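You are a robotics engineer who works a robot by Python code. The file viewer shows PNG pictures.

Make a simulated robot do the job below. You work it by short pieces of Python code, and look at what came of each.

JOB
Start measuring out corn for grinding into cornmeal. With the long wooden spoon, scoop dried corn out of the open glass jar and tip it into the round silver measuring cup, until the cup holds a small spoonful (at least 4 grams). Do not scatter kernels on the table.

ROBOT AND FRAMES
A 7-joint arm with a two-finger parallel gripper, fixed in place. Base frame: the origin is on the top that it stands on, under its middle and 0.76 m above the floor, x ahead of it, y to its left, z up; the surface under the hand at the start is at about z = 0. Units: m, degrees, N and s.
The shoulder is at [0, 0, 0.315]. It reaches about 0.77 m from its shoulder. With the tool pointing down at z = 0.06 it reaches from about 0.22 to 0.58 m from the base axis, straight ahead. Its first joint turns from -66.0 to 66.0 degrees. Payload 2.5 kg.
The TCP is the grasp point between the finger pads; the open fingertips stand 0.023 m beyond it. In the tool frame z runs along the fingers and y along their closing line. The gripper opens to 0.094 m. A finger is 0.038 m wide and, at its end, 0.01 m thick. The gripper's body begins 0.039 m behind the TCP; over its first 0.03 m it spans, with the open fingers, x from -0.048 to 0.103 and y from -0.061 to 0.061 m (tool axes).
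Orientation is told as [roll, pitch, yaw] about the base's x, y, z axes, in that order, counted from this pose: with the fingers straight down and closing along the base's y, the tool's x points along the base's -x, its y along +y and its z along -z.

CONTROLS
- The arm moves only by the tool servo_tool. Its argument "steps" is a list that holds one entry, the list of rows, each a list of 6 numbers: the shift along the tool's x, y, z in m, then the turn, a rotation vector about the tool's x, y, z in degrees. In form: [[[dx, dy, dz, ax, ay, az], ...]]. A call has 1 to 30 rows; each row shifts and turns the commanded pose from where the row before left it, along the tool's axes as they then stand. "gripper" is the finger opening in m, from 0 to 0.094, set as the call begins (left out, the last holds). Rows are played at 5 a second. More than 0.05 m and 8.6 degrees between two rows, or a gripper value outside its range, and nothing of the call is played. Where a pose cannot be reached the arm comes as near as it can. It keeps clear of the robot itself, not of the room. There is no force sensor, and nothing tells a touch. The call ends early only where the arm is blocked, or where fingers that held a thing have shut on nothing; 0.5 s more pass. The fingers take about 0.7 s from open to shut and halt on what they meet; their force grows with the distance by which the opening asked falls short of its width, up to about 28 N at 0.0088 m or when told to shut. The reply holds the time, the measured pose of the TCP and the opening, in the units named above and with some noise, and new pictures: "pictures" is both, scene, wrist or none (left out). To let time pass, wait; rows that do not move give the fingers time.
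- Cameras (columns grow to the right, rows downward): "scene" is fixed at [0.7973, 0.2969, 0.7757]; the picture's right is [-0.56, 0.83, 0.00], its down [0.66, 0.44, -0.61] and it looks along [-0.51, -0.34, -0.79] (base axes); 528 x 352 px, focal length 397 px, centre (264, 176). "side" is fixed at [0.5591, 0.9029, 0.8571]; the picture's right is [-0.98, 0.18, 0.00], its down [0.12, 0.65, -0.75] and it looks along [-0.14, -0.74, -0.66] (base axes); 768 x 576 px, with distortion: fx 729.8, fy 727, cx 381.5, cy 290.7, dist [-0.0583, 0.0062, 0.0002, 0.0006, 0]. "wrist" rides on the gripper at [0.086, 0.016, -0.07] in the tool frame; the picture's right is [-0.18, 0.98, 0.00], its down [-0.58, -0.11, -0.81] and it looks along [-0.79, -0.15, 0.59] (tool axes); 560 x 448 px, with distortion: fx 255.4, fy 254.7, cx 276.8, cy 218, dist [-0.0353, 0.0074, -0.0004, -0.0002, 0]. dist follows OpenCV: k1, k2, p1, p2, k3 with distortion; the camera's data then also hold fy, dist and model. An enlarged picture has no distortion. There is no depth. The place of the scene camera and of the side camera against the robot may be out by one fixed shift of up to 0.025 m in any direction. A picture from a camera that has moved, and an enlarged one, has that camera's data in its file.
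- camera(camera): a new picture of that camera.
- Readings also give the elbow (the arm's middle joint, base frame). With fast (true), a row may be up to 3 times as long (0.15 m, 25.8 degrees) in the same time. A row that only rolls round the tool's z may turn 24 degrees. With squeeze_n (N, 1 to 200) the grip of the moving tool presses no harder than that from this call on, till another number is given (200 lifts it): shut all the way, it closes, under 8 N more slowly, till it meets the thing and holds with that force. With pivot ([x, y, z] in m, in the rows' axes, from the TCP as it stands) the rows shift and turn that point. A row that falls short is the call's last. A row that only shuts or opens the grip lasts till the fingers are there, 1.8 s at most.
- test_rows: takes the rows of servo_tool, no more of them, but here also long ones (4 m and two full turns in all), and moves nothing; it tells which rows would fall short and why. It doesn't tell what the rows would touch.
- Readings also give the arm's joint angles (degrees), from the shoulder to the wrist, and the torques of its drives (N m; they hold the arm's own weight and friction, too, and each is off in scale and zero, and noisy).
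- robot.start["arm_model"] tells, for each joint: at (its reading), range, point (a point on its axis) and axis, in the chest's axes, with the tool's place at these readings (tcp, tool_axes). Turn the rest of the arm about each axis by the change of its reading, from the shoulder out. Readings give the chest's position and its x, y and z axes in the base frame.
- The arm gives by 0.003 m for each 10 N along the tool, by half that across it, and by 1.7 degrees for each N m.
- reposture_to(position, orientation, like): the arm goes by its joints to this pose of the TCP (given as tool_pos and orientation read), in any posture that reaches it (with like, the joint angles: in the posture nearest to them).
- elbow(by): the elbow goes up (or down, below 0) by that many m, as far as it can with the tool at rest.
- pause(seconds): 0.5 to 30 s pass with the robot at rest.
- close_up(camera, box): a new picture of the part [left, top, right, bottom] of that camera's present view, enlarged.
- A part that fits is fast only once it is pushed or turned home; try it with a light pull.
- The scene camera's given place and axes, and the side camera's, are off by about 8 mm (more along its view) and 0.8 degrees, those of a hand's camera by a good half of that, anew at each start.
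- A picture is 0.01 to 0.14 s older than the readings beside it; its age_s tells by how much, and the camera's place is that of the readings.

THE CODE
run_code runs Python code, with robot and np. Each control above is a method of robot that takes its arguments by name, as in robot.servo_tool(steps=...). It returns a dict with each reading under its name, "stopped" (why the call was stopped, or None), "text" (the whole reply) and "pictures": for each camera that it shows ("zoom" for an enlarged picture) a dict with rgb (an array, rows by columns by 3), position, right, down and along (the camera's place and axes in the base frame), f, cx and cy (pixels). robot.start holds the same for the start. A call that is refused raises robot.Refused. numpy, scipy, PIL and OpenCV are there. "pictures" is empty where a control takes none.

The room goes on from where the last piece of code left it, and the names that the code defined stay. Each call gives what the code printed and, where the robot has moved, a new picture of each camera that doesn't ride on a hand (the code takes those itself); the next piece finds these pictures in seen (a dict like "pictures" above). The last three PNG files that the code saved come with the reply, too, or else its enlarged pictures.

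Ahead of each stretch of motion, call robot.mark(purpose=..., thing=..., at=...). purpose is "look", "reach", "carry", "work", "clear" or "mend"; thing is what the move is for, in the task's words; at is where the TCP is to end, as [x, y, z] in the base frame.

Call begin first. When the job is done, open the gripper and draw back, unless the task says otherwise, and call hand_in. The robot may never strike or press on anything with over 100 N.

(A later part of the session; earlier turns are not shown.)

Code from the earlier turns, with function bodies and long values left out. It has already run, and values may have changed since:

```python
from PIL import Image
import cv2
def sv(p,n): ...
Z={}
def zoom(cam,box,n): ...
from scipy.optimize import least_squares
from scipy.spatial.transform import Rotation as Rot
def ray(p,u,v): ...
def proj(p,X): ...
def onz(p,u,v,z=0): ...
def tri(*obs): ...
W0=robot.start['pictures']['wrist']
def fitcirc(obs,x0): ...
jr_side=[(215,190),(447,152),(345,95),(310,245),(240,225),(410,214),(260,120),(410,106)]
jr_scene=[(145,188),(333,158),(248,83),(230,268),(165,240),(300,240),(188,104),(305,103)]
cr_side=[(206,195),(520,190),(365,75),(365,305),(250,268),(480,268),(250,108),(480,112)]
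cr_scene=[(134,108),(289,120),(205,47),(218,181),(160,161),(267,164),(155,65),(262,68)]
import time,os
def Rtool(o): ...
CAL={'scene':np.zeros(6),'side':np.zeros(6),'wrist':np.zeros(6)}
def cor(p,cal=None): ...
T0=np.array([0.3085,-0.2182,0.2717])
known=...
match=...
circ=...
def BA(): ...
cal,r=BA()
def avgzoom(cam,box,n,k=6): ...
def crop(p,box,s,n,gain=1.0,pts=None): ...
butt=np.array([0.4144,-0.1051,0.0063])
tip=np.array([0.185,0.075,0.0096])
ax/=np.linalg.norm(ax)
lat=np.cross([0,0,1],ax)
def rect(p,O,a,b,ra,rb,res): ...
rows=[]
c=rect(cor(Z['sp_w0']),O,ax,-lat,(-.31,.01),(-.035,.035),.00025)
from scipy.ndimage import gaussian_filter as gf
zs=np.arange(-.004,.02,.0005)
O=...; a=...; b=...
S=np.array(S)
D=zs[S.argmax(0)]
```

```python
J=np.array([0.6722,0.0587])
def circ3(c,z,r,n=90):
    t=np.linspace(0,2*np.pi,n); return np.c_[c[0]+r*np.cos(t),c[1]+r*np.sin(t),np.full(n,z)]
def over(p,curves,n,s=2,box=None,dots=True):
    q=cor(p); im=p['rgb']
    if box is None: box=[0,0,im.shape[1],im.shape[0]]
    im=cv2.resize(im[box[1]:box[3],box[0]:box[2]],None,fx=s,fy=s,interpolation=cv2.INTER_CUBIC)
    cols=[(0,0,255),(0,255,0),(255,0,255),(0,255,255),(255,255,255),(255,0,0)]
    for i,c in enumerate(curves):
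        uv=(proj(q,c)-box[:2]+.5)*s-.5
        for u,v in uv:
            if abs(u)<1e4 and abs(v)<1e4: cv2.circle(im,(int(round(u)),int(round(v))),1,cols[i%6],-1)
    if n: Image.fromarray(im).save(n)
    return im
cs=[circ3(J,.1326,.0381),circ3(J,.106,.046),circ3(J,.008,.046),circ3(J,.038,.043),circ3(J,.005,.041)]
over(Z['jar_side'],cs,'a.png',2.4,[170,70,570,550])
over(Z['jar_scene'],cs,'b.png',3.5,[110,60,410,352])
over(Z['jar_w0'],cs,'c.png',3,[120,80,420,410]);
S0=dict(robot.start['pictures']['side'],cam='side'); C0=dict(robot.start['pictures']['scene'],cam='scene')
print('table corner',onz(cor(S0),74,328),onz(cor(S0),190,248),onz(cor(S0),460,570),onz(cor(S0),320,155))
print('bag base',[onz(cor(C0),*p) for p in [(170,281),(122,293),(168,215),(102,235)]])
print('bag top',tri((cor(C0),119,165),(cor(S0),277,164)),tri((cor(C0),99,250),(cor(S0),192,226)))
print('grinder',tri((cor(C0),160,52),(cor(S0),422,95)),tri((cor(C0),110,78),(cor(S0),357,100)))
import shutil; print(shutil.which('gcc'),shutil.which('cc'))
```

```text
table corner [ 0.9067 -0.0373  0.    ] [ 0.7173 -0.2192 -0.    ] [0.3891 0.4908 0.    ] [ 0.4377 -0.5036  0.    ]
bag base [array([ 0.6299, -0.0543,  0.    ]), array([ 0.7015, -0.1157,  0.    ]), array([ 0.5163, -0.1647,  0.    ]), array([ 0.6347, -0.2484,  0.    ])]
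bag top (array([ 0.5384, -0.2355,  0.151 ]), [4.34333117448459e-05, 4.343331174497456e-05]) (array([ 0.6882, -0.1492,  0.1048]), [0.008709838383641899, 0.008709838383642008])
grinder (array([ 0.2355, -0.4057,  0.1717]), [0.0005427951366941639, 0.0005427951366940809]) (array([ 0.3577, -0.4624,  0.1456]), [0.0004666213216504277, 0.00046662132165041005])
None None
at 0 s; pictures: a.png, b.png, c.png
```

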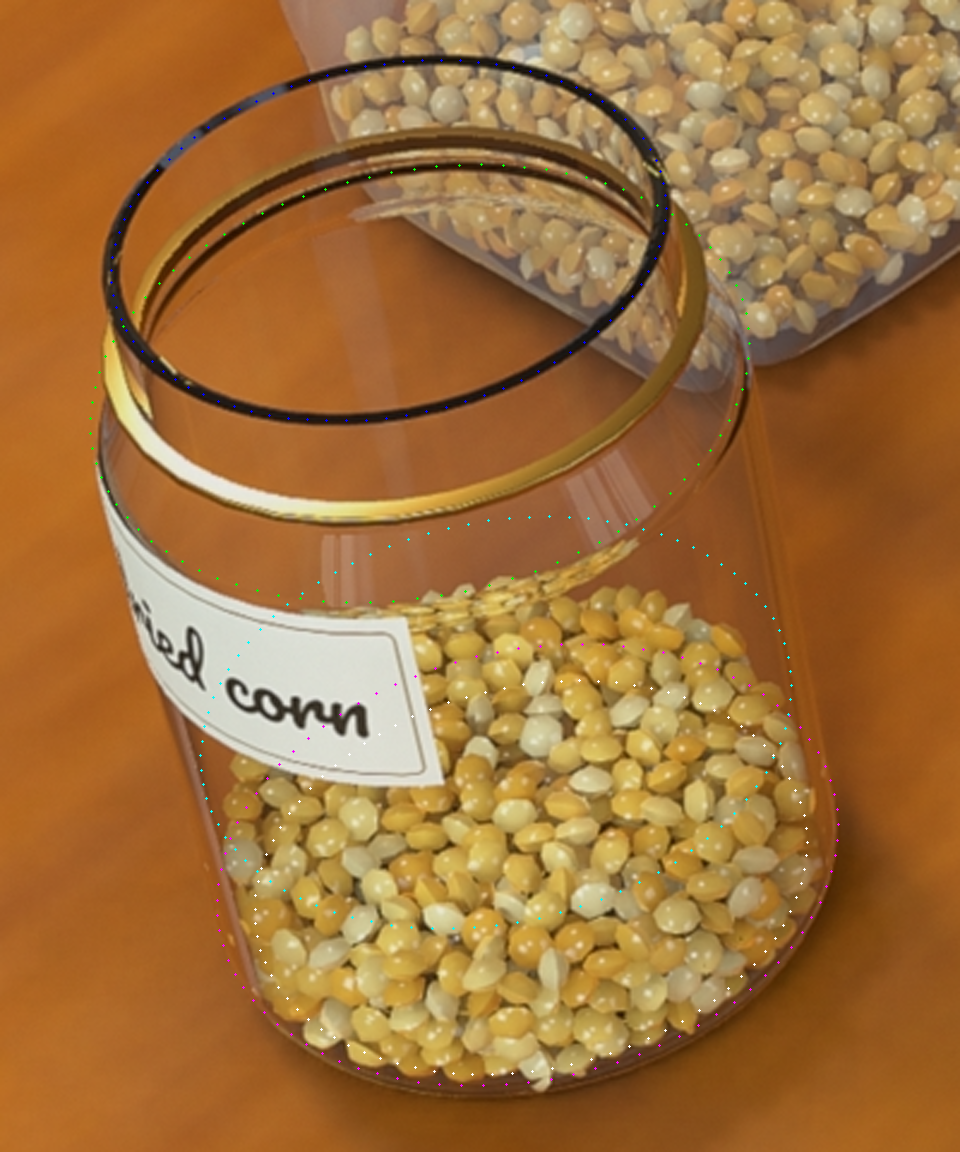

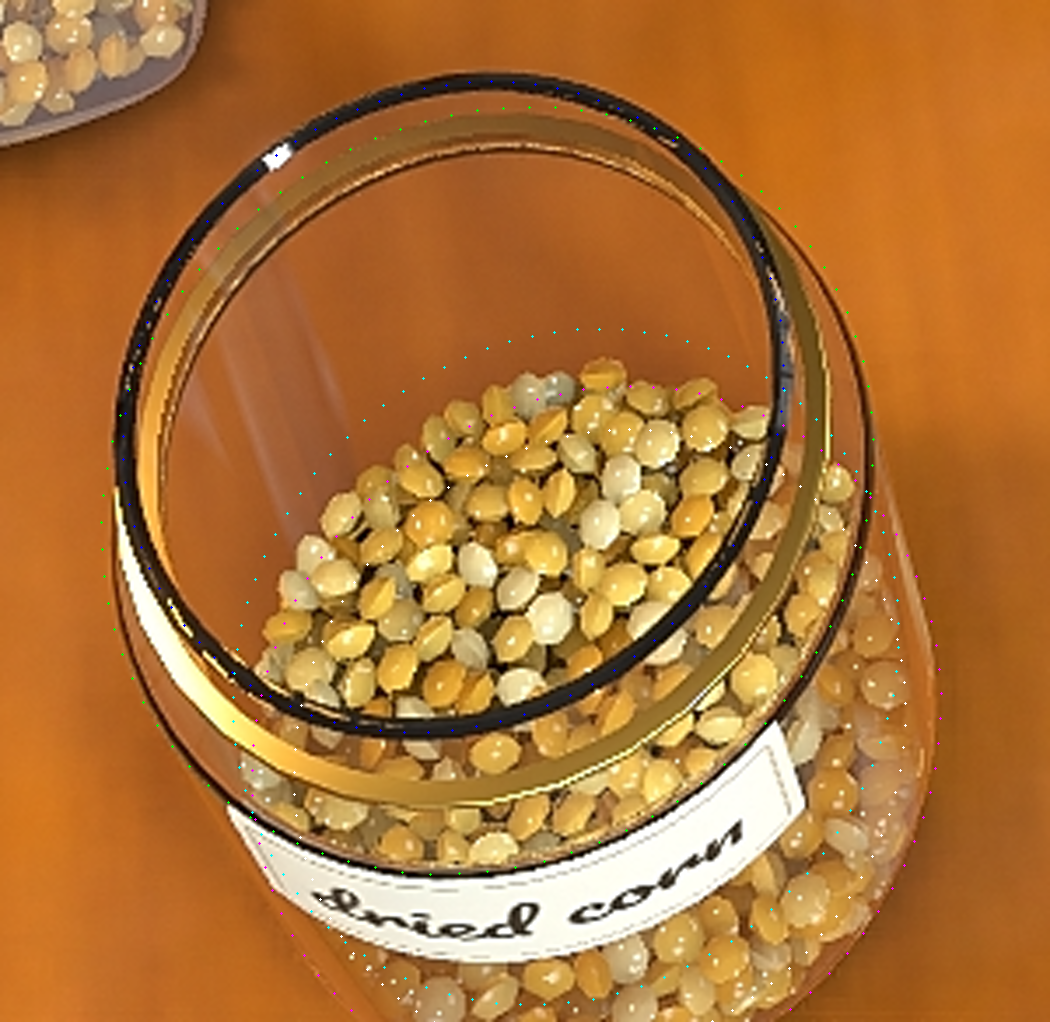

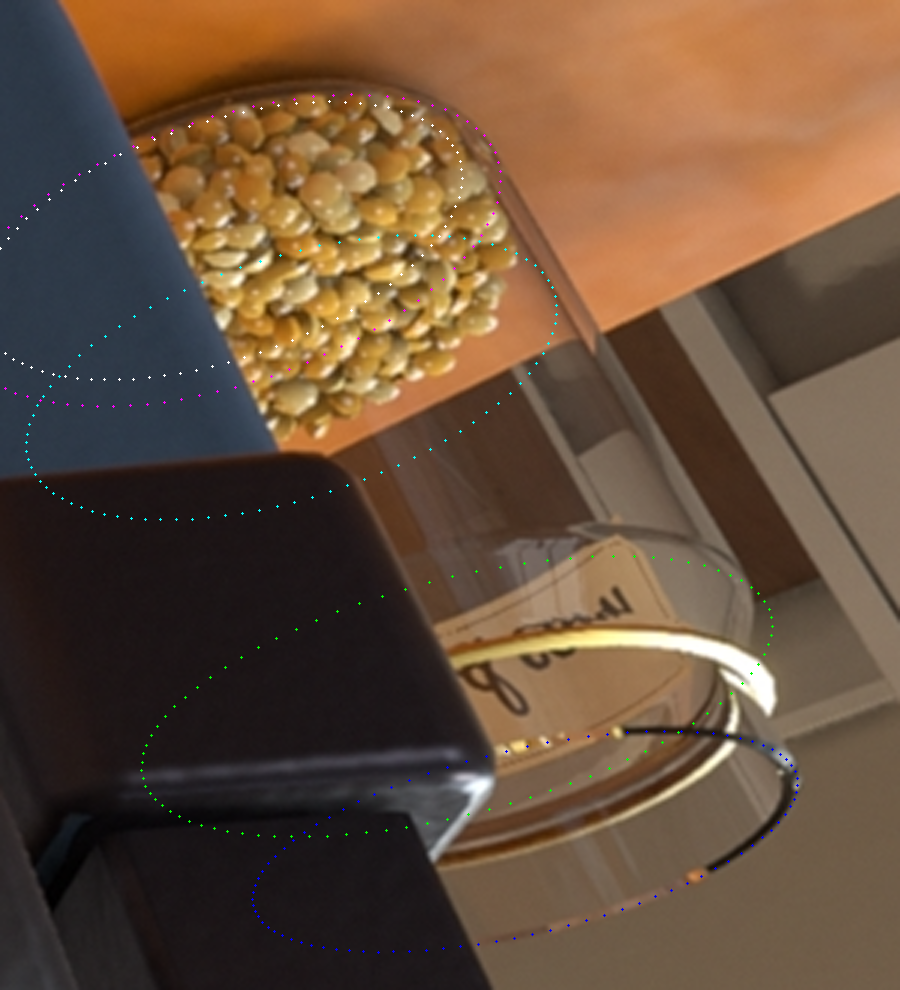

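```python
AM=robot.start['arm_model']; SH=np.array([0,0,.315])
qa=np.array(AM['at']); QR=np.array(AM['range']); PT=np.array(AM['point']); AX=np.array(AM['axis']); AX/=np.linalg.norm(AX,axis=1)[:,None]
def fk(q):
    R=np.eye(3); t=np.zeros(3); P=[];A=[]
    for i in range(7):
        P.append(R@PT[i]+t+SH); A.append(R@AX[i])
        Ri=cv2.Rodrigues(AX[i]*np.radians(q[i]-qa[i]))[0]
        t=t+R@(PT[i]-Ri@PT[i]); R=R@Ri
    return R@np.array(AM['tcp'])+t+SH,R@np.array(AM['tool_axes']).T,np.array(P),np.array(A)
def ik(p,R,q0,it=60):
    q=np.array(q0,float)
    for k in range(it):
        pp,RR,P,A=fk(q); e=np.r_[p-pp,0.2*Rot.from_matrix(R@RR.T).as_rotvec()]
        if np.linalg.norm(e)<2e-5: break
        Jm=np.r_[np.cross(A,pp-P).T,0.2*A.T]
        dq=np.degrees(Jm.T@np.linalg.solve(Jm@Jm.T+1e-5*np.eye(6),e)); dq*=min(1,8/np.abs(dq).max())
        q=np.clip(q+dq,QR[:,0],QR[:,1])
    return q,np.linalg.norm(e)
def U(a): return np.array([np.cos(np.radians(a)),np.sin(np.radians(a)),0])
def RV(a,d): return Rot.from_rotvec(np.array(a,float)/np.linalg.norm(a)*np.radians(d)).as_matrix()
# spoon frame: origin tip, X toward tip, Z bowl normal
def ztop(x,y): return -0.0048+0.0048*((x+.041)/.041)**2+0.0062*(y/.026)**2
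tt=np.linspace(-np.pi,np.pi,121); ex=np.clip(-.041+.043*np.cos(tt),-.083,0); ey=.026*np.sin(tt)
RIM=np.c_[ex,ey,ztop(ex,ey)]
UND=np.vstack([np.c_[-.041+(ex+.041)*k,ey*k,ztop(-.041+(ex+.041)*k,ey*k)-(.0046-.002*k**2)] for k in(1,.85,.65,.4,.15)])
hx,ha=np.meshgrid(np.arange(-.296,-.079,.002),np.linspace(0,2*np.pi,20,endpoint=False)); hr=.0062+(-hx-.08)/.218*.0006
HND=np.c_[hx.ravel(),(hr*np.cos(ha)).ravel(),(-.003+hr*np.sin(ha)).ravel()]
ALL=np.vstack([RIM,UND,HND]); FRONT=ALL[ALL[:,0]>-.055]; BACK=ALL[ALL[:,0]<=-.055]
PROF=np.array([[.0425,-.05],[.0425,.100],[.0415,.105],[.0375,.112],[.037,.114],[.037,.1326],[.06,.1326]])
def jar_sd(X,c=None):
    c=J if c is None else c
    p=np.c_[np.hypot(X[:,0]-c[0],X[:,1]-c[1]),X[:,2]]; d=np.full(len(p),9.)
    PP=PROF.copy(); PP[-1,0]=.0395
    for a,b in zip(PP[:-1],PP[1:]):
        t=np.clip((p-a)@(b-a)/((b-a)@(b-a)),0,1); d=np.minimum(d,np.linalg.norm(p-a-t[:,None]*(b-a),axis=1))
    ins=(p[:,1]<PROF[-1,1])&(p[:,0]>np.interp(p[:,1],PROF[:-1,1],PROF[:-1,0]))
    return np.where(ins,-d,d)
def Rsp(B,s,beta):
    return RV([0,0,1],B)@RV([0,1,0],s)@RV([0,0,1],-beta)
from scipy.optimize import brentq
def place(B,s,beta,h,rad,t=0):
    R=Rsp(B,s,beta); W=RIM@R.T; f=RIM@RV([0,0,1],-beta).T[:,0]
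    w=np.exp((f-f.max())/.006); mid=(W*w[:,None]).sum(0)/w.sum(); low=W[f.argmax()]
    u=U(B); v=U(B+90)
    o=np.r_[J,0]+u*(rad-low@u)+v*(t-mid@v)+np.array([0,0,h-low[2]])
    return o,R
def atwall(B,s,beta,h,g,t=0):
    def f(rad):
        o,R=place(B,s,beta,h,rad,t); X=FRONT@R.T+o; X=X[(X-np.r_[J,0])@U(B)>0]
        return jar_sd(X).min()-g
    rad=brentq(f,.018,.05,xtol=2e-5); return (*place(B,s,beta,h,rad,t),rad)
def flat(B,beta,h,g=0.0,c=.002,t=0):
    def f(s):
        o,R,_=atwall(B,s,beta,h,g,t); return jar_sd(BACK@R.T+o).min()-c
    s=brentq(f,5,75,xtol=.02); return (*atwall(B,s,beta,h,g,t),s)
# spoon on the table
Rs0=np.c_[ax,lat,[0,0,1]]@RV([1,0,0],5); os0=np.array([.185,.075,.0095])
def grasp(theta,L,cfg='B',clear=.0007,rho=0):
    R=Rtool([0,0,141.86 if cfg=='A' else -38.14]); R=RV(ax,-rho)@RV(lat,-theta)@R
    th=np.radians(theta); h=clear+.023*np.cos(th)+.019*np.sin(th)
    g=os0-ax*L; g[2]=.0067
    p=g-R[:,2]*(h-.0067)/np.cos(th)
    return p,R
def setgrip(p,R): 
    global G; G=(R.T@(os0-p),R.T@Rs0)
def tool(o,Rs): R=Rs@G[1].T; return o-R@G[0],R
def wd(o,Rs): p,R=tool(o,Rs); return np.linalg.norm(p-.171*R[:,2]-SH)
for theta in(10,20):
  setgrip(*grasp(theta,.272)); print('theta',theta)
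  for beta in(10,15,20,25):
    for B in(70,85,100,115):
        out=[]
        for h in(.006,.025,.06,.09,.115,.128):
            try:
                o,R,rad,s=flat(B,beta,h); out.append('%.0f/%.3f'%(s,wd(o,R)))
            except Exception as e: out.append('--')
        print(beta,B,out)
```

```text
theta 10
10 70 ['66/0.663', '61/0.649', '--', '37/0.589', '21/0.562', '10/0.551']
10 85 ['66/0.634', '61/0.628', '--', '37/0.608', '21/0.607', '10/0.610']
10 100 ['66/0.608', '61/0.610', '--', '37/0.632', '21/0.656', '10/0.671']
10 115 ['66/0.587', '61/0.596', '--', '37/0.660', '21/0.705', '10/0.730']
15 70 ['--', '--', '--', '60/0.632', '23/0.543', '10/0.528']
15 85 ['--', '--', '--', '60/0.610', '23/0.582', '10/0.585']
15 100 ['--', '--', '--', '60/0.595', '23/0.628', '10/0.647']
15 115 ['--', '--', '--', '60/0.586', '23/0.675', '10/0.707']
20 70 ['--', '--', '--', '72/0.646', '27/0.529', '11/0.507']
20 85 ['--', '--', '--', '72/0.606', '27/0.559', '11/0.561']
20 100 ['--', '--', '--', '72/0.571', '27/0.599', '11/0.620']
20 115 ['--', '--', '--', '72/0.543', '27/0.643', '11/0.681']
25 70 ['--', '--', '--', '--', '29/0.514', '13/0.488']
25 85 ['--', '--', '--', '--', '29/0.537', '13/0.536']
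25 100 ['--', '--', '--', '--', '29/0.571', '13/0.594']
25 115 ['--', '--', '--', '--', '29/0.613', '13/0.654']
theta 20
10 70 ['66/0.650', '61/0.637', '--', '37/0.578', '21/0.552', '10/0.543']
10 85 ['66/0.626', '61/0.620', '--', '37/0.605', '21/0.607', '10/0.612']
10 100 ['66/0.605', '61/0.608', '--', '37/0.637', '21/0.664', '10/0.681']
10 115 ['66/0.589', '61/0.601', '--', '37/0.672', '21/0.721', '10/0.747']
15 70 ['--', '--', '--', '60/0.619', '23/0.530', '10/0.517']
15 85 ['--', '--', '--', '60/0.603', '23/0.579', '10/0.584']
15 100 ['--', '--', '--', '60/0.593', '23/0.633', '10/0.654']
15 115 ['--', '--', '--', '60/0.591', '23/0.689', '10/0.722']
20 70 ['--', '--', '--', '72/0.634', '27/0.512', '11/0.492']
20 85 ['--', '--', '--', '72/0.596', '27/0.552', '11/0.556']
20 100 ['--', '--', '--', '72/0.565', '27/0.601', '11/0.625']
20 115 ['--', '--', '--', '72/0.542', '27/0.654', '11/0.694']
25 70 ['--', '--', '--', '--', '29/0.494', '13/0.470']
25 85 ['--', '--', '--', '--', '29/0.526', '13/0.528']
25 100 ['--', '--', '--', '--', '29/0.570', '13/0.595']
25 115 ['--', '--', '--', '--', '29/0.621', '13/0.664']
at 0 s; pictures: none, as the robot has not moved
```

```python
def flat(B,beta,h,g=0.0,c=.002,t=0):
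    def f(s):
        o,R,_=atwall(B,s,beta,h,g,t); return jar_sd(BACK@R.T+o).min()-c
    s0=max(0,np.degrees(np.arctan2(.1326-h,.08))-2)
    while f(s0+2)<0:
        s0+=2
        if s0>80: raise ValueError
    s=brentq(f,s0,s0+2,xtol=.02); return (*atwall(B,s,beta,h,g,t),s)
hs=(.006,.025,.045,.06,.075,.09,.102,.115,.128)
for beta,t in((0,0),(10,0),(10,-.004),(15,-.005),(15,-.01),(20,-.01),(20,-.015)):
    res=[]
    for h in hs:
        try: res.append(flat(0,beta,h,t=t))
        except Exception as e: res.append(None)
    print(beta,t,['%.0f/%.1f'%(r[3],r[2]*1e3) if r else '--' for r in res])
    for theta,L in((12,.272),(45,.284),(55,.284)):
        setgrip(*grasp(theta,L)); out=[]
        for r in res:
            if r is None: out.append('--'); continue
            Bs=np.arange(0,180,2); c=np.r_[J,0]
            d=np.array([wd(c+RV([0,0,1],B)@(r[0]-c),RV([0,0,1],B)@r[1]) for B in Bs]); ok=Bs[d<.592]
            out.append('%d-%d'%(ok[0],ok[-1]) if len(ok) else '(%.3f)'%d.min())
        print('    ',theta,out)
```

```text
0 0 ['63/41.6', '59/41.7', '54/41.7', '49/41.7', '43/41.7', '36/41.7', '29/41.3', '19/36.2', '10/36.2']
     12 ['(0.613)', '(0.638)', '(0.664)', '(0.653)', '(0.621)', '0-40', '0-56', '0-64', '0-68']
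     45 ['(0.657)', '(0.632)', '(0.597)', '0-44', '0-56', '0-62', '0-64', '0-66', '0-66']
     55 ['(0.628)', '(0.602)', '0-42', '0-52', '0-60', '0-64', '0-66', '0-66', '0-66']
10 0 ['66/42.2', '61/42.2', '56/42.2', '50/42.2', '44/42.2', '37/42.2', '30/41.8', '21/36.7', '10/36.7']
     12 ['112-178', '126-144', '(0.611)', '(0.615)', '(0.600)', '8-74', '0-78', '0-80', '0-80']
     45 ['(0.606)', '(0.602)', '28-74', '2-78', '0-80', '0-80', '0-80', '0-80', '0-78']
     55 ['(0.601)', '40-72', '6-78', '0-80', '0-80', '0-80', '0-80', '0-78', '0-78']
10 -0.004 ['65/40.7', '61/41.1', '55/41.3', '50/41.5', '44/41.7', '36/42.0', '30/41.4', '20/36.4', '10/36.5']
     12 ['116-176', '(0.597)', '(0.616)', '(0.618)', '(0.602)', '6-70', '0-76', '0-78', '0-78']
     45 ['(0.610)', '(0.603)', '26-72', '0-76', '0-78', '0-80', '0-80', '0-78', '0-78']
     55 ['(0.601)', '34-70', '2-76', '0-78', '0-80', '0-80', '0-80', '0-78', '0-76']
15 -0.005 ['70/39.6', '64/40.5', '57/41.0', '51/41.3', '45/41.7', '37/42.0', '30/41.4', '20/36.5', '10/36.7']
     12 ['100-178', '98-172', '100-132', '(0.596)', '54-84', '12-86', '0-86', '0-86', '0-84']
     45 ['80-140', '62-112', '32-98', '10-94', '0-90', '0-88', '0-88', '0-84', '0-84']
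     55 ['66-122', '42-104', '14-96', '0-92', '0-90', '0-88', '0-86', '0-84', '0-82']
15 -0.01 ['68/36.1', '63/37.2', '57/38.1', '51/38.6', '45/39.0', '37/39.4', '31/38.1', '20/33.3', '11/33.4']
     12 ['102-178', '102-166', '(0.594)', '(0.600)', '60-74', '12-84', '0-84', '0-84', '0-84']
     45 ['78-128', '60-104', '30-94', '8-92', '0-90', '0-88', '0-86', '0-84', '0-82']
     55 ['62-112', '38-100', '12-94', '0-90', '0-88', '0-86', '0-86', '0-84', '0-82']
20 -0.01 ['--', '68/36.4', '60/37.8', '53/38.4', '46/39.0', '38/39.5', '31/38.2', '21/33.4', '11/33.7']
     12 ['--', '90-178', '84-158', '72-130', '48-110', '18-100', '0-96', '0-92', '0-90']
     45 ['--', '60-142', '36-118', '18-108', '0-102', '0-96', '0-94', '0-90', '0-88']
     55 ['--', '48-130', '22-112', '6-104', '0-100', '0-96', '0-92', '0-90', '0-86']
20 -0.015 ['74/28.8', '67/31.0', '60/32.7', '54/33.8', '47/34.7', '39/35.4', '32/28.8', '23/27.7', '12/28.3']
     12 ['94-178', '92-178', '86-152', '76-126', '52-106', '20-96', '0-92', '0-90', '0-88']
     45 ['72-162', '58-136', '36-116', '18-106', '0-100', '0-96', '0-92', '0-90', '0-88']
     55 ['64-148', '44-124', '22-110', '6-102', '0-98', '0-94', '0-92', '0-88', '0-86']
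at 0 s; pictures: none, as the robot has not moved
```

```python
from scipy.spatial import cKDTree
from scipy.spatial.transform import Slerp
RP=.0028
def sp_sd(P):
    x,y,z=P.T; a,b=.043-.0015,.026-.0015
    k0=np.sqrt(((x+.041)/a)**2+(y/b)**2)+1e-9; gx=(x+.041)/a**2; gy=y/b**2; k1=np.hypot(gx,gy)+1e-9
    e=k0*(k0-1)/k1; gx=gx/k1; gy=gy/k1
    m=(x+.0015)>e; e=np.where(m,x+.0015,e); gx=np.where(m,1,gx); gy=np.where(m,0,gy); e=np.maximum(e,0)
    xc=x-e*gx; yc=y-e*gy; dz=z-(ztop(xc,yc)-.0017)
    v=np.c_[e*gx-dz*2*.0048*(xc+.041)/.041**2,e*gy-dz*2*.0062*yc/.026**2,dz]; d=np.hypot(e,dz)-.0017
    v2=np.c_[np.maximum(x+.085,0),y,z+.003]; d2=np.linalg.norm(v2,axis=1)-.0063
    v=np.where((d2<d)[:,None],v2,v); return np.minimum(d,d2),v/(np.linalg.norm(v,axis=1)[:,None]+1e-12)
def dem(X,keys,mu=(.3,.25,.4),dt=2e-4,log=None,cull=True):
    X=X.copy(); V=np.zeros_like(X); kn=2.0e6; cn=500.; kt=1.2e6
    T=np.array([k[0] for k in keys]); O=np.array([k[1] for k in keys])-np.r_[J,0]; ts=np.arange(0,T[-1],dt)
    Rr=Slerp(T,Rot.from_matrix([k[2] for k in keys]))(ts).as_matrix(); Oo=np.c_[[np.interp(ts,T,O[:,i]) for i in range(3)]].T
    N=len(X); ids=np.arange(N); key=np.zeros(0,int); S=np.zeros((0,3)); SW=np.zeros((3,N,3))
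    def force(ov,n,v,S,m):
        vn=np.einsum('ij,ij->i',v,n); fn=np.maximum(kn*ov-cn*vn,0)*(ov>0); vt=v-vn[:,None]*n
        S=S+vt*dt; S-=np.einsum('ij,ij->i',S,n)[:,None]*n
        ft=kt*S+200*vt; mg=np.sqrt(np.einsum('ij,ij->i',ft,ft))+1e-12; sc=np.minimum(1,m*fn/mg)[:,None]
        return fn[:,None]*n-ft*sc,S*sc
    hist=[]
    for k in range(len(ts)-1):
        R,o=Rr[k],Oo[k]
        if k%12==0:
            if cull and ts[k]>cull and o[2]>.045 and k%240==0:
                kp=X[:,2]>o[2]-.012; X=X[kp];V=V[kp];ids=ids[kp];SW=SW[:,kp];N=len(X)
                if N<2: break
            pr=cKDTree(X).query_pairs(2*RP+.0008,output_type='ndarray'); i,j=pr.T; nk=ids[i]*10000+ids[j]; od=np.argsort(nk); i,j,nk=i[od],j[od],nk[od]
            nS=np.zeros((len(nk),3))
            if len(key):
                ix=np.minimum(np.searchsorted(key,nk),len(key)-1); m=key[ix]==nk; nS[m]=S[ix[m]]
            S=nS; key=nk
            r=np.hypot(X[:,0],X[:,1]); iw=np.where(r>np.interp(X[:,2],PROF[:-1,1],PROF[:-1,0])-RP-.002)[0]; ib=np.where(X[:,2]<.004+RP+.002)[0]
            isp=np.where(sp_sd((X-o)@R)[0]<RP+.002)[0]; ia=np.r_[i,iw,ib,isp]
            mm=np.r_[np.full(len(i),mu[0]),np.full(len(iw)+len(ib),mu[1]),np.full(len(isp),mu[2])]; a,b,c=np.cumsum([len(i),len(iw),len(ib)])
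        d=X[i]-X[j]; l=np.sqrt(np.einsum('ij,ij->i',d,d))
        Xw=X[iw]; r=np.hypot(Xw[:,0],Xw[:,1]); Rw=np.interp(Xw[:,2],PROF[:-1,1],PROF[:-1,0]); sl=(np.interp(Xw[:,2]+.001,PROF[:-1,1],PROF[:-1,0])-Rw)/.001; q=1/np.sqrt(1+sl*sl)
        P=(X[isp]-o)@R; sd,ns=sp_sd(P); vs=(P@Rr[k+1].T+Oo[k+1]-X[isp])/dt
        ov=np.concatenate([2*RP-l,RP-(Rw-r)*q,RP+.004-X[ib,2],RP-sd])
        n=np.concatenate([d/l[:,None],np.c_[-Xw[:,0]/r,-Xw[:,1]/r,sl]*q[:,None],np.tile([0,0,1.],(len(ib),1)),ns@R.T])
        v=V[ia]; v[:a]-=V[j]; v[c:]-=vs
        F,SS=force(ov,n,v,np.concatenate([S,SW[0,iw],SW[1,ib],SW[2,isp]]),mm)
        S=SS[:a];SW[0,iw]=SS[a:b];SW[1,ib]=SS[b:c];SW[2,isp]=SS[c:]
        for e in range(3): V[:,e]+=dt*(np.bincount(ia,F[:,e],N)-np.bincount(j,F[:a,e],N))
        V[:,2]-=9.81*dt; X+=V*dt
        if k%1000==0 or k==len(ts)-2:
            P=(X-o)@R; hist.append((int(o[2]*1000),int(((P[:,2]>ztop(P[:,0],P[:,1])-.002)&(abs(P[:,1])<.027)&(X[:,2]>o[2]-.003)).sum())))
    return X,hist
rng=np.random.default_rng(0)
g=np.array([[x,y,z] for z in np.arange(.008,.06,.0062) for x in np.arange(-.04,.04,.0062) for y in np.arange(-.04,.04,.0062) if np.hypot(x,y)<.039])[:740]
g+=rng.uniform(-.0003,.0003,g.shape)
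t0=time.time(); far=np.array([0,0,1.])
X0,_=dem(g,[(0,far,np.eye(3)),(.6,far,np.eye(3))],mu=(.1,.1,.1),cull=False); print(time.time()-t0,np.percentile(X0[:,2],[50,90,97,100]))
```

```text
1.9270575046539307 [0.015  0.0228 0.0247 0.027 ]
at 0 s; pictures: none, as the robot has not moved
```

```python
def scoopkeys(beta,t,g,Tl,h0=.007):
    hs=np.r_[h0,.015,.025,.035,.045,.06,.075,.09,.098,.104,.110,.116,.124,.132]; K=[]
    for h in hs:
        o,R,rad,s=flat(0,beta,h,g=g,t=t); K.append([1.0+(h-h0)/(.132-h0)*Tl,o,R,rad,s])
    s=K[0][4]
    o1,R1=place(0,s+12,beta,h0,K[0][3]-.03,t); o0=o1-R1[:,0]*.025
    return [(0,o0,R1),(.3,o1,R1)]+[tuple(k[:3]) for k in K]+[(K[-1][0]+.2,K[-1][1]+[0,0,.01],K[-1][2])]
t0=time.time()
for beta,t in((0,0),(16,-.005)):
    for g,Tl in((0,2.5),(.002,2.5),(.004,2.5),(.002,1.2)):
        ks=scoopkeys(beta,t,g,Tl)
        X,h=dem(X0,ks,cull=1.0); print(beta,g,Tl,h[5:],round(time.time()-t0))
```

```text
0 0 2.5 [(6, 142), (16, 139), (26, 136), (36, 136), (46, 134), (56, 131), (66, 130), (76, 124), (86, 116), (96, 114), (106, 113), (116, 111), (126, 109), (136, 108), (141, 108)] 13
0 0.002 2.5 [(6, 154), (16, 142), (26, 140), (36, 139), (46, 137), (56, 130), (66, 122), (76, 119), (86, 113), (96, 110), (106, 109), (116, 104), (126, 103), (136, 103), (141, 103)] 26
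0 0.004 2.5 [(6, 168), (16, 153), (26, 152), (36, 150), (46, 150), (56, 148), (66, 141), (76, 138), (86, 127), (96, 114), (106, 110), (116, 100), (126, 99), (136, 99), (141, 99)] 37
0 0.002 1.2 [(6, 154), (27, 140), (48, 138), (69, 128), (89, 117), (110, 110), (131, 104), (141, 104)] 46
16 0 2.5 [(8, 140), (18, 134), (28, 133), (38, 127), (48, 126), (58, 123), (68, 119), (78, 117), (87, 112), (97, 109), (107, 107), (117, 105), (126, 104), (136, 104), (141, 104)] 59
16 0.002 2.5 [(8, 152), (18, 135), (28, 130), (38, 129), (48, 128), (58, 120), (68, 115), (78, 111), (87, 109), (97, 103), (107, 99), (117, 94), (126, 94), (136, 93), (141, 93)] 74
16 0.004 2.5 [(8, 168), (18, 139), (28, 128), (38, 124), (48, 113), (58, 102), (68, 94), (78, 81), (87, 61), (97, 52), (107, 47), (117, 43), (126, 43), (136, 43), (141, 43)] 86
16 0.002 1.2 [(8, 152), (29, 133), (50, 127), (70, 105), (91, 94), (111, 88), (131, 86), (141, 86)] 96
at 0 s; pictures: none, as the robot has not moved
```

```python
hs=(.007,.025,.045,.06,.075,.09,.102,.115,.128)
for beta,t in((14,-.002),(17,-.004)):
    res=[]
    for h in hs:
        try: res.append(flat(0,beta,h,t=t,c=.003))
        except Exception as e: res.append(None)
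    print(beta,t,['%.0f/%.1f'%(r[3],r[2]*1e3) if r else '--' for r in res])
    for theta,L,rho in((0,.270,0),(0,.270,3),(6,.270,0),(6,.270,3),(6,.24,3)):
        setgrip(*grasp(theta,L,rho=rho)); out=[]
        for r in res:
            if r is None: out.append('--'); continue
            Bs=np.arange(0,180,2); c=np.r_[J,0]
            d=np.array([wd(c+RV([0,0,1],B)@(r[0]-c),RV([0,0,1],B)@r[1]) for B in Bs]); ok=Bs[d<.594]
            out.append(('%d-%d'%(ok[0],ok[-1]) if len(ok) else '')+'(%.3f)'%d.min())
        print('    ',theta,L,rho,out)
for beta,t in((0,0),(14,-.002),(17,-.004)):
    for g,Tl in((0,2.5),(.002,2.5),(.002,1.2)):
        X,h=dem(X0,scoopkeys(beta,t,g,Tl),mu=(.1,.12,.2),cull=1.0); print(beta,g,Tl,h[5::2],h[-1])
```

```text
14 -0.002 ['--', '65/41.7', '58/42.1', '52/42.4', '45/42.5', '38/42.5', '31/42.1', '22/37.0', '11/37.0']
     0 0.27 0 ['--', '104-178(0.554)', '106-160(0.582)', '(0.599)', '(0.604)', '46-76(0.590)', '8-82(0.566)', '0-84(0.525)', '0-84(0.478)']
     0 0.27 3 ['--', '98-178(0.547)', '98-164(0.574)', '96-130(0.589)', '(0.595)', '38-90(0.582)', '10-90(0.560)', '0-88(0.522)', '0-86(0.476)']
     6 0.27 0 ['--', '102-178(0.557)', '104-150(0.585)', '(0.599)', '(0.599)', '28-84(0.579)', '0-86(0.552)', '0-86(0.509)', '0-84(0.459)']
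     6 0.27 3 ['--', '96-178(0.550)', '94-156(0.576)', '90-122(0.589)', '66-98(0.590)', '26-92(0.572)', '2-90(0.547)', '0-88(0.505)', '0-86(0.457)']
     6 0.24 3 ['--', '100-178(0.545)', '100-168(0.571)', '100-136(0.588)', '(0.597)', '48-88(0.588)', '16-88(0.567)', '0-88(0.530)', '0-86(0.485)']
17 -0.004 ['--', '68/40.6', '59/41.3', '53/41.7', '46/42.2', '38/42.5', '31/42.0', '22/37.0', '11/37.0']
     0 0.27 0 ['--', '100-178(0.533)', '98-172(0.567)', '96-140(0.586)', '(0.594)', '42-90(0.583)', '12-90(0.562)', '0-88(0.522)', '0-86(0.477)']
     0 0.27 3 ['--', '94-178(0.527)', '90-172(0.559)', '86-146(0.577)', '70-118(0.585)', '38-102(0.576)', '14-96(0.556)', '0-92(0.519)', '0-90(0.475)']
     6 0.27 0 ['--', '96-178(0.536)', '92-164(0.569)', '88-132(0.586)', '68-102(0.589)', '28-94(0.573)', '4-92(0.548)', '0-90(0.506)', '0-88(0.458)']
     6 0.27 3 ['--', '92-178(0.529)', '86-166(0.560)', '78-140(0.576)', '58-114(0.580)', '28-102(0.565)', '6-96(0.543)', '0-92(0.503)', '0-90(0.456)']
     6 0.24 3 ['--', '96-178(0.526)', '92-176(0.557)', '88-152(0.576)', '78-120(0.586)', '46-100(0.581)', '18-96(0.563)', '0-92(0.528)', '0-90(0.485)']
0 0 2.5 [(6, 115), (26, 110), (46, 107), (66, 102), (86, 95), (106, 87), (126, 76), (141, 75)] (141, 75)
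0 0.002 2.5 [(6, 122), (26, 111), (46, 100), (66, 90), (86, 78), (106, 65), (126, 56), (141, 56)] (141, 56)
0 0.002 1.2 [(6, 122), (48, 106), (89, 79), (131, 66)] (141, 66)
14 0 2.5 [(8, 114), (28, 111), (48, 108), (67, 103), (87, 91), (107, 86), (126, 78), (141, 76)] (141, 76)
14 0.002 2.5 [(8, 125), (28, 120), (48, 115), (68, 106), (87, 94), (107, 82), (126, 71), (141, 68)] (141, 68)
14 0.002 1.2 [(8, 125), (49, 115), (91, 91), (131, 70)] (141, 67)
Traceback (most recent call last):
  File "code16", line 19, in <module>
    X,h=dem(X0,scoopkeys(beta,t,g,Tl),mu=(.1,.12,.2),cull=1.0); print(beta,g,Tl,h[5::2],h[-1])
               ~~~~~~~~~^^^^^^^^^^^^^
  File "code15", line 5, in scoopkeys
    o,R,rad,s=flat(0,beta,h,g=g,t=t); K.append([1.0+(h-h0)/(.132-h0)*Tl,o,R,rad,s])
              ~~~~^^^^^^^^^^^^^^^^^^
  File "code13", line 8, in flat
    if s0>80: raise ValueError
              ^^^^^^^^^^^^^^^^
ValueError
at 0 s; pictures: none, as the robot has not moved
```

```python
CMD=[np.array([0.3083,-0.2183,0.2716]),Rtool([0,0,0])]
def torows(poses,start=None):
    p,R=start or CMD; rows=[]
    for p2,R2 in poses:
        rows.append([float(v) for v in np.r_[R.T@(p2-p),Rot.from_matrix(R.T@R2).as_rotvec(degrees=True)]]); p,R=p2,R2
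    return rows
def eul(R): return Rot.from_matrix(R@np.diag([-1.,1,-1])).as_euler('xyz',degrees=True)
pg,Rg=grasp(2,.270,rho=3,clear=.0015); setgrip(pg,Rg); print(pg,eul(Rg))
CUP=np.array([.3936,.154])
keys=[(pg+[0,0,.04],Rg),(pg,Rg),(pg+[0,0,.1],Rg)]
sp=[place(108,76,14,.15,.02,-.005),place(108,78,13,.07,.012,-.003),place(110,80,12,.008,.012,0)]
for h,B,beta,t in((.008,106,11.5,-.002),(.025,102,13.5,-.002),(.045,98,15,-.003),(.06,95,16,-.004),(.075,92,17,-.004),(.09,90,17,-.004),(.102,88,17,-.004),(.115,87,17,-.004),(.126,86,17,-.004)):
    r=flat(B,beta,h,t=t,c=.003); sp.append(r[:2]); print(h,r[2:],wd(*r[:2]))
sp+=[(np.array([.66,.1,.16]),Rsp(72,0,0)),(np.r_[CUP,.07]+U(90)*.02,Rsp(90,0,0)),(np.r_[CUP,.04]+U(90)*.01,Rsp(90,50,0))]
keys+=[tool(*s) for s in sp]
q=qa
for p,R in keys:
    q,e=ik(p,R,q); print(p,np.round(eul(R)),np.round(q),round(e,4),round(np.linalg.norm(p-.171*R[:,2]-SH),3))
print(robot.test_rows(steps=[torows(keys)]))
```

```text
[ 0.3973 -0.0929  0.0251] [  3.0017   1.9975 -38.0353]
0.008 (0.04150908737474839, 66.8950373051964) 0.5878453498854087
0.025 (0.041728322552977114, 64.10619457082045) 0.5868441843311039
0.045 (0.041754945225111854, 58.16420147272966) 0.587457439676339
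0.06 (0.0417280284380611, 52.56346119448947) 0.5867699455353094
0.075 (0.04217720224644217, 46.035413234492346) 0.582969205989396
0.09 (0.042468785545901284, 38.017208825555734) 0.5813688008372778
0.102 (0.04197262281339706, 31.056486792268082) 0.5786780509927807
0.115 (0.03695966327884007, 21.957673677991437) 0.5772258674236305
0.126 (0.03696023116023939, 12.391955368838783) 0.576358995088888
[ 0.3973 -0.0929  0.0651] [  3.   2. -38.] [ 14.  50.  -1. 103.   9.  29.  16.] 0.0 0.417
[ 0.3973 -0.0929  0.0251] [  3.   2. -38.] [ 14.  56.  -0. 100.   9.  25.  15.] 0.0 0.427
[ 0.3973 -0.0929  0.1251] [  3.   2. -38.] [ 13.  40.  -2. 105.   8.  36.  17.] 0.0 0.41
[0.6259 0.0128 0.4097] [  48.  -69. -113.] [-31.  68. -60.  33. -20.  68.  96.] 0.0 0.591
[0.6278 0.0143 0.3322] [  50.  -71. -115.] [-35.  74. -61.  42. -21.  62. 105.] 0.0 0.58
[0.6275 0.0217 0.2724] [  52.  -73. -115.] [-38.  80. -62.  46. -23.  57. 111.] 0.0 0.573
[ 0.6372 -0.0026  0.2587] [ 31. -63. -99.] [-28.  78. -54.  36. -15.  63. 104.] 0.0 0.588
[ 0.6269 -0.0126  0.2694] [  32.  -59. -105.] [-28.  76. -53.  37. -14.  66. 106.] 0.0 0.587
[ 0.62   -0.0337  0.2761] [  29.  -53. -107.] [-24.  73. -51.  36. -10.  69. 105.] 0.0 0.587
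[ 0.6139 -0.0523  0.2768] [  27.  -48. -109.] [-22.  71. -49.  37.  -7.  70. 105.] 0.0 0.587
[ 0.6048 -0.0716  0.2728] [  24.  -42. -111.] [-19.  68. -46.  40.  -4.  69. 105.] 0.0 0.583
[ 0.6003 -0.0948  0.2621] [  20.  -34. -110.] [-15.  67. -42.  41.   1.  68. 103.] 0.0 0.581
[ 0.5943 -0.1121  0.2491] [  18.  -28. -111.] [-11.  65. -39.  43.   5.  67. 101.] 0.0 0.579
[ 0.59   -0.1362  0.2262] [  15.  -19. -111.] [ -5.  65. -34.  44.  10.  65.  97.] 0.0 0.577
[ 0.5855 -0.1499  0.1964] [  12.  -10. -111.] [  1.  66. -28.  44.  16.  63.  93.] 0.0 0.576
[ 0.5742 -0.1567  0.1755] [   8.    2. -108.] [  8.  65. -20.  47.  23.  63.  83.] 0.0 0.572
[ 0.3913 -0.0966  0.0855] [  8.   2. -90.] [ 10.  44.  -7. 111.  26.  20.  52.] 0.0 0.386
[0.3913 0.0019 0.2573] [  8. -48. -90.] [-64.  43. -59. 109. -17.  49. 110.] 0.0011 0.393
{'stopped': None, 'text': 'every row is in reach', 'every row is in reach': '', 'pictures': {}}
at 0 s; pictures: scene, side
```

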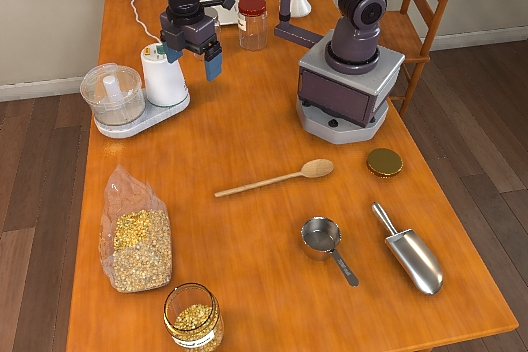

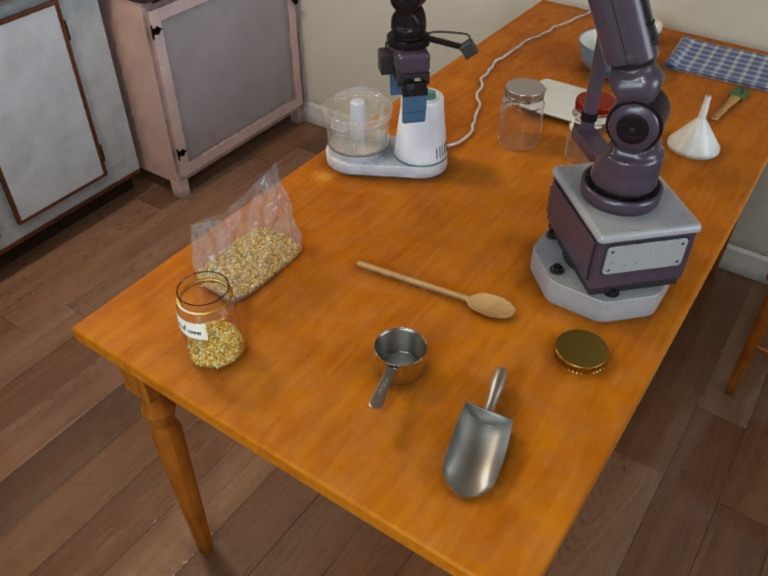

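```python
def interp(a,b,s): return a[0]+(b[0]-a[0])*s, a[1]@Rot.from_rotvec(Rot.from_matrix(a[1].T@b[1]).as_rotvec()*s).as_matrix()
def ease(n): u=np.arange(1,n+1)/n; return .5-.5*np.cos(np.pi*u)
LOG=[]
def go(poses,**kw):
    global CMD,last
    rows=torows(poses); a=np.array(rows)
    r=robot.servo_tool(steps=[rows],**kw); last=r; CMD=[poses[-1][0].copy(),poses[-1][1].copy()]
    dp=np.array(r['tool_pos'])-CMD[0]; dr=Rot.from_matrix(Rtool(r['orientation'])@CMD[1].T).as_rotvec(degrees=True)
    print('t',r['time'],'stopped',r['stopped'],'pos',r['tool_pos'],'ori',r['orientation'],'err mm',np.round(dp*1e3,1),'deg',np.round(dr,2),'open',r['opening']); print('  q',r['joint angles'],'tq',r['joint torques'])
    ex=[l for l in r['text'].split('\n') if l.split(':')[0] not in('time','tool_pos','orientation','opening','joint angles','joint torques','elbow','chest position','chest axes')]
    if ex: print(ex)
    LOG.append((r,CMD)); return r
robot.mark(purpose='reach',thing='long wooden spoon',at=[float(v) for v in pg])
pre=(pg-Rg[:,2]*.025,Rg); a=tuple(CMD)
ps=[]
for s in ease(10):
    c=pre[0]+[0,0,.08]; p=(1-s)**2*a[0]+2*s*(1-s)*c+s*s*pre[0]; ps.append((p,interp(a,pre,s)[1]))
r=go(ps,gripper=.028,pictures='wrist')
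def zat(cam,X,n,w=None):
    base={'side':S0,'scene':C0}[cam]; u,v=proj(cor(base),X)[0]; W,H=base['rgb'].shape[1::-1]; w=w or W/6; h=w*H/W
    u=np.clip(u,w/2,W-w/2); v=np.clip(v,h/2,H-h/2)
    p=robot.close_up(camera=cam,box=[int(round(x)) for x in(u-w/2,v-h/2,u+w/2,v+h/2)])['pictures']['zoom']; p['cam']=cam; Z[n]=p; return p
Z['w1']=dict(r['pictures']['wrist'],cam='wrist')
def fingers(p,R,op):
    return np.array([p+R@[x,sg*(op/2+y),.023] for sg in(1,-1) for y in(0,.01) for x in np.linspace(-.019,.019,9)])
cs=[fingers(np.array(r['tool_pos']),Rtool(r['orientation']),r['opening']),np.array([os0+Rs0@[x,0,-.003] for x in np.arange(-.298,-.08,.004)])]
over(Z['w1'],cs,'a.png',2); over(zat('side',pg,'pg_side'),cs,'b.png',1.5); over(zat('scene',pg,'pg_scene'),cs,'c.png',2);
```

```text
t 2.5 stopped None pos [0.3961, -0.0945, 0.0488] ori [3.0, 1.9, -38.2] err mm [-1.1 -0.  -1.3] deg [-0.06 -0.08 -0.16] open 0.0278
  q [13.9, 52.2, -1.1, 101.8, 9.6, 26.9, 15.1] tq [-0.71, -9.76, -0.25, -3.87, -0.02, -0.07, 0.08]
["joints allow a turn about the tool's z of: [200.0, -240.0]"]
at 2 s; pictures: scene, side, a.png, b.png, c.png
```

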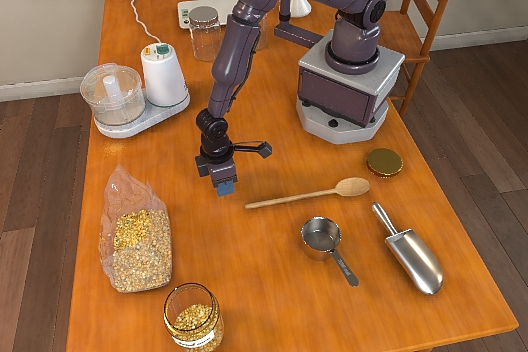

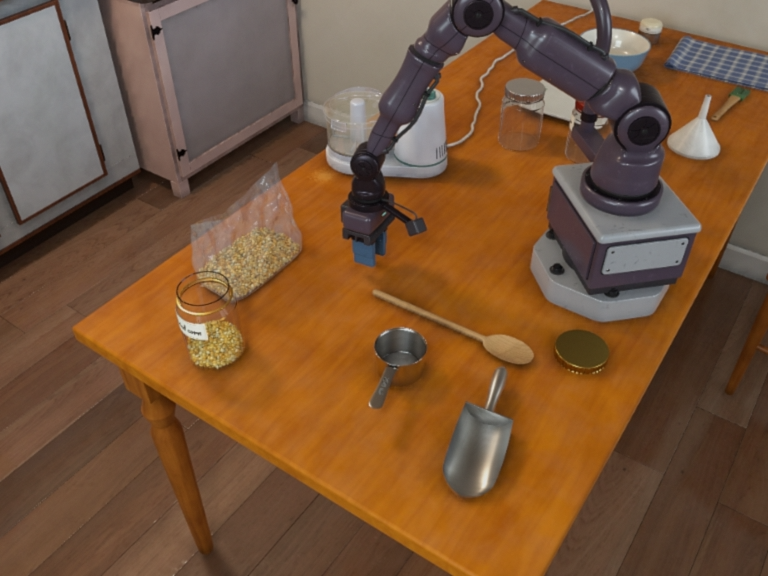

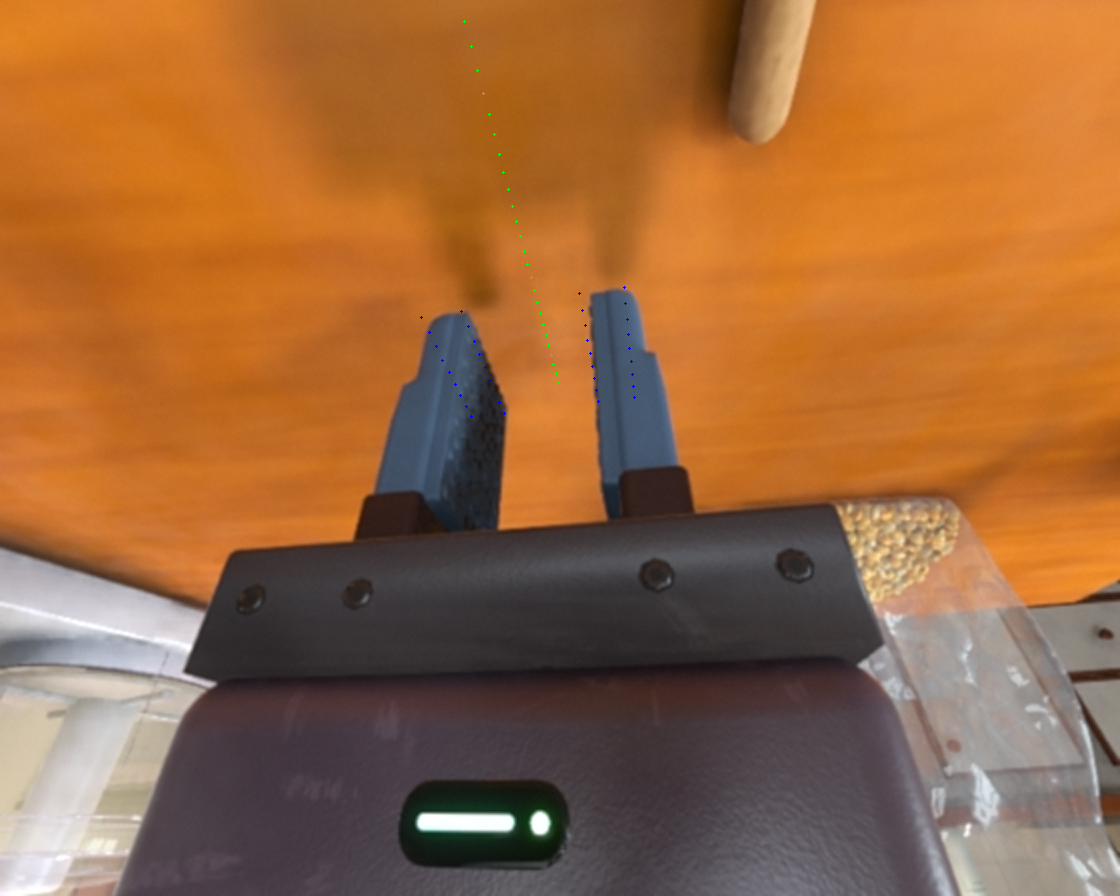

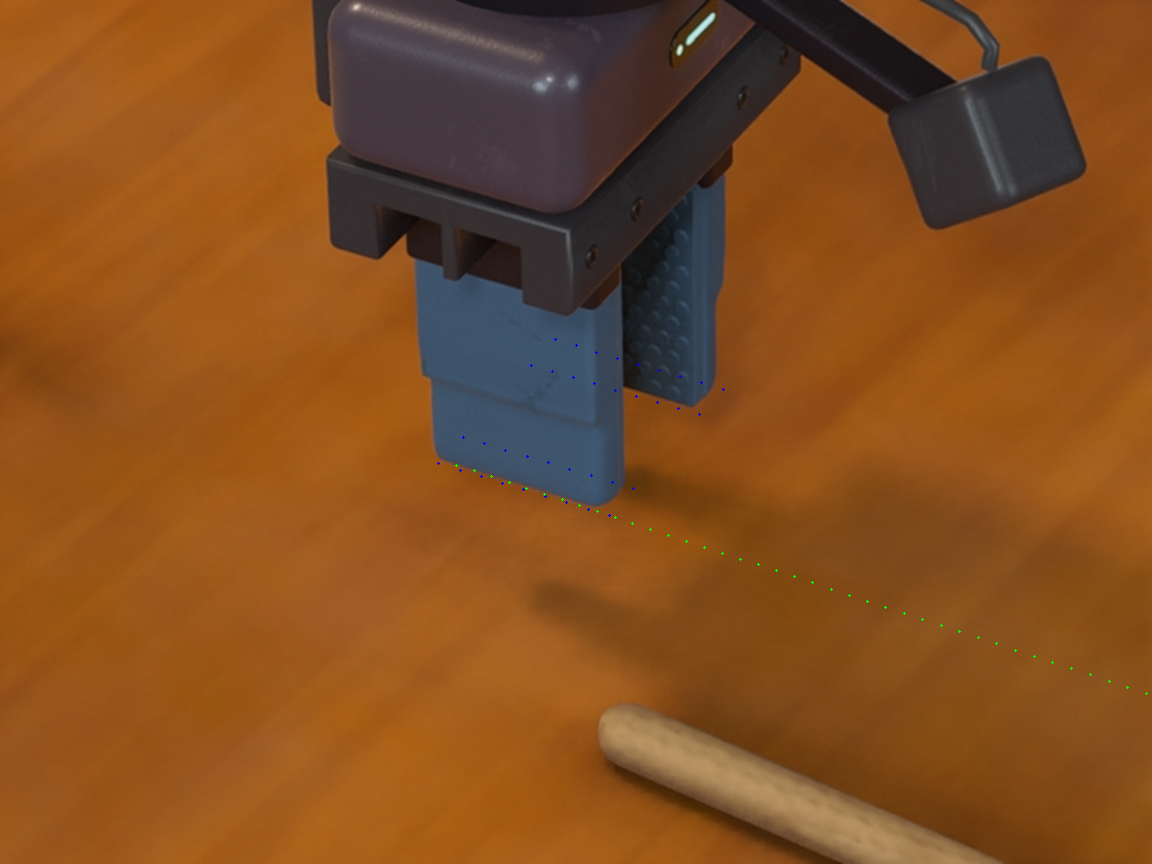

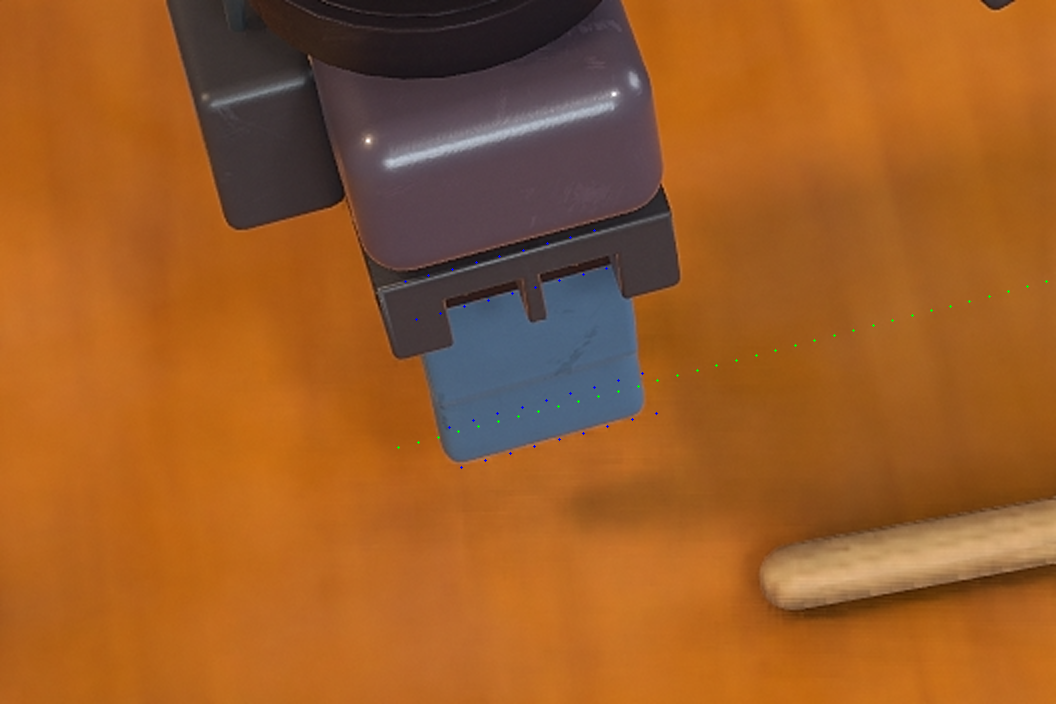

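```python
p1,R1=np.array(r['tool_pos']),Rtool(r['orientation'])
sc=dict(seen['scene'],cam='scene'); sd=dict(seen['side'],cam='side')
b2=tri((cor(sc),248,206),(cor(sd),376,293))[0]; t2=tri((cor(sc),369,184),(cor(sd),533,357))[0]; print(b2,t2)
d2=(t2-b2)/np.linalg.norm(t2-b2)
zat('side',t2-d2*.04,'bowl2_side'); zat('scene',t2-d2*.04,'bowl2_scene'); zat('side',(t2+b2)/2,'spoon2_side',190); zat('scene',(t2+b2)/2,'spoon2_scene',140)
sv(Z['bowl2_side'],'a.png'); crop(Z['bowl2_scene'],[0,0,528,352],2,'b.png')
dd=np.abs(sd['rgb'].astype(int)-S0['rgb']).sum(2); Image.fromarray(np.clip(dd*2,0,255).astype(np.uint8)).save('c.png')
```

```text
[ 0.3975 -0.0287  0.0009] [0.1857 0.172  0.0041]
at 2 s; pictures: a.png, b.png, c.png
```

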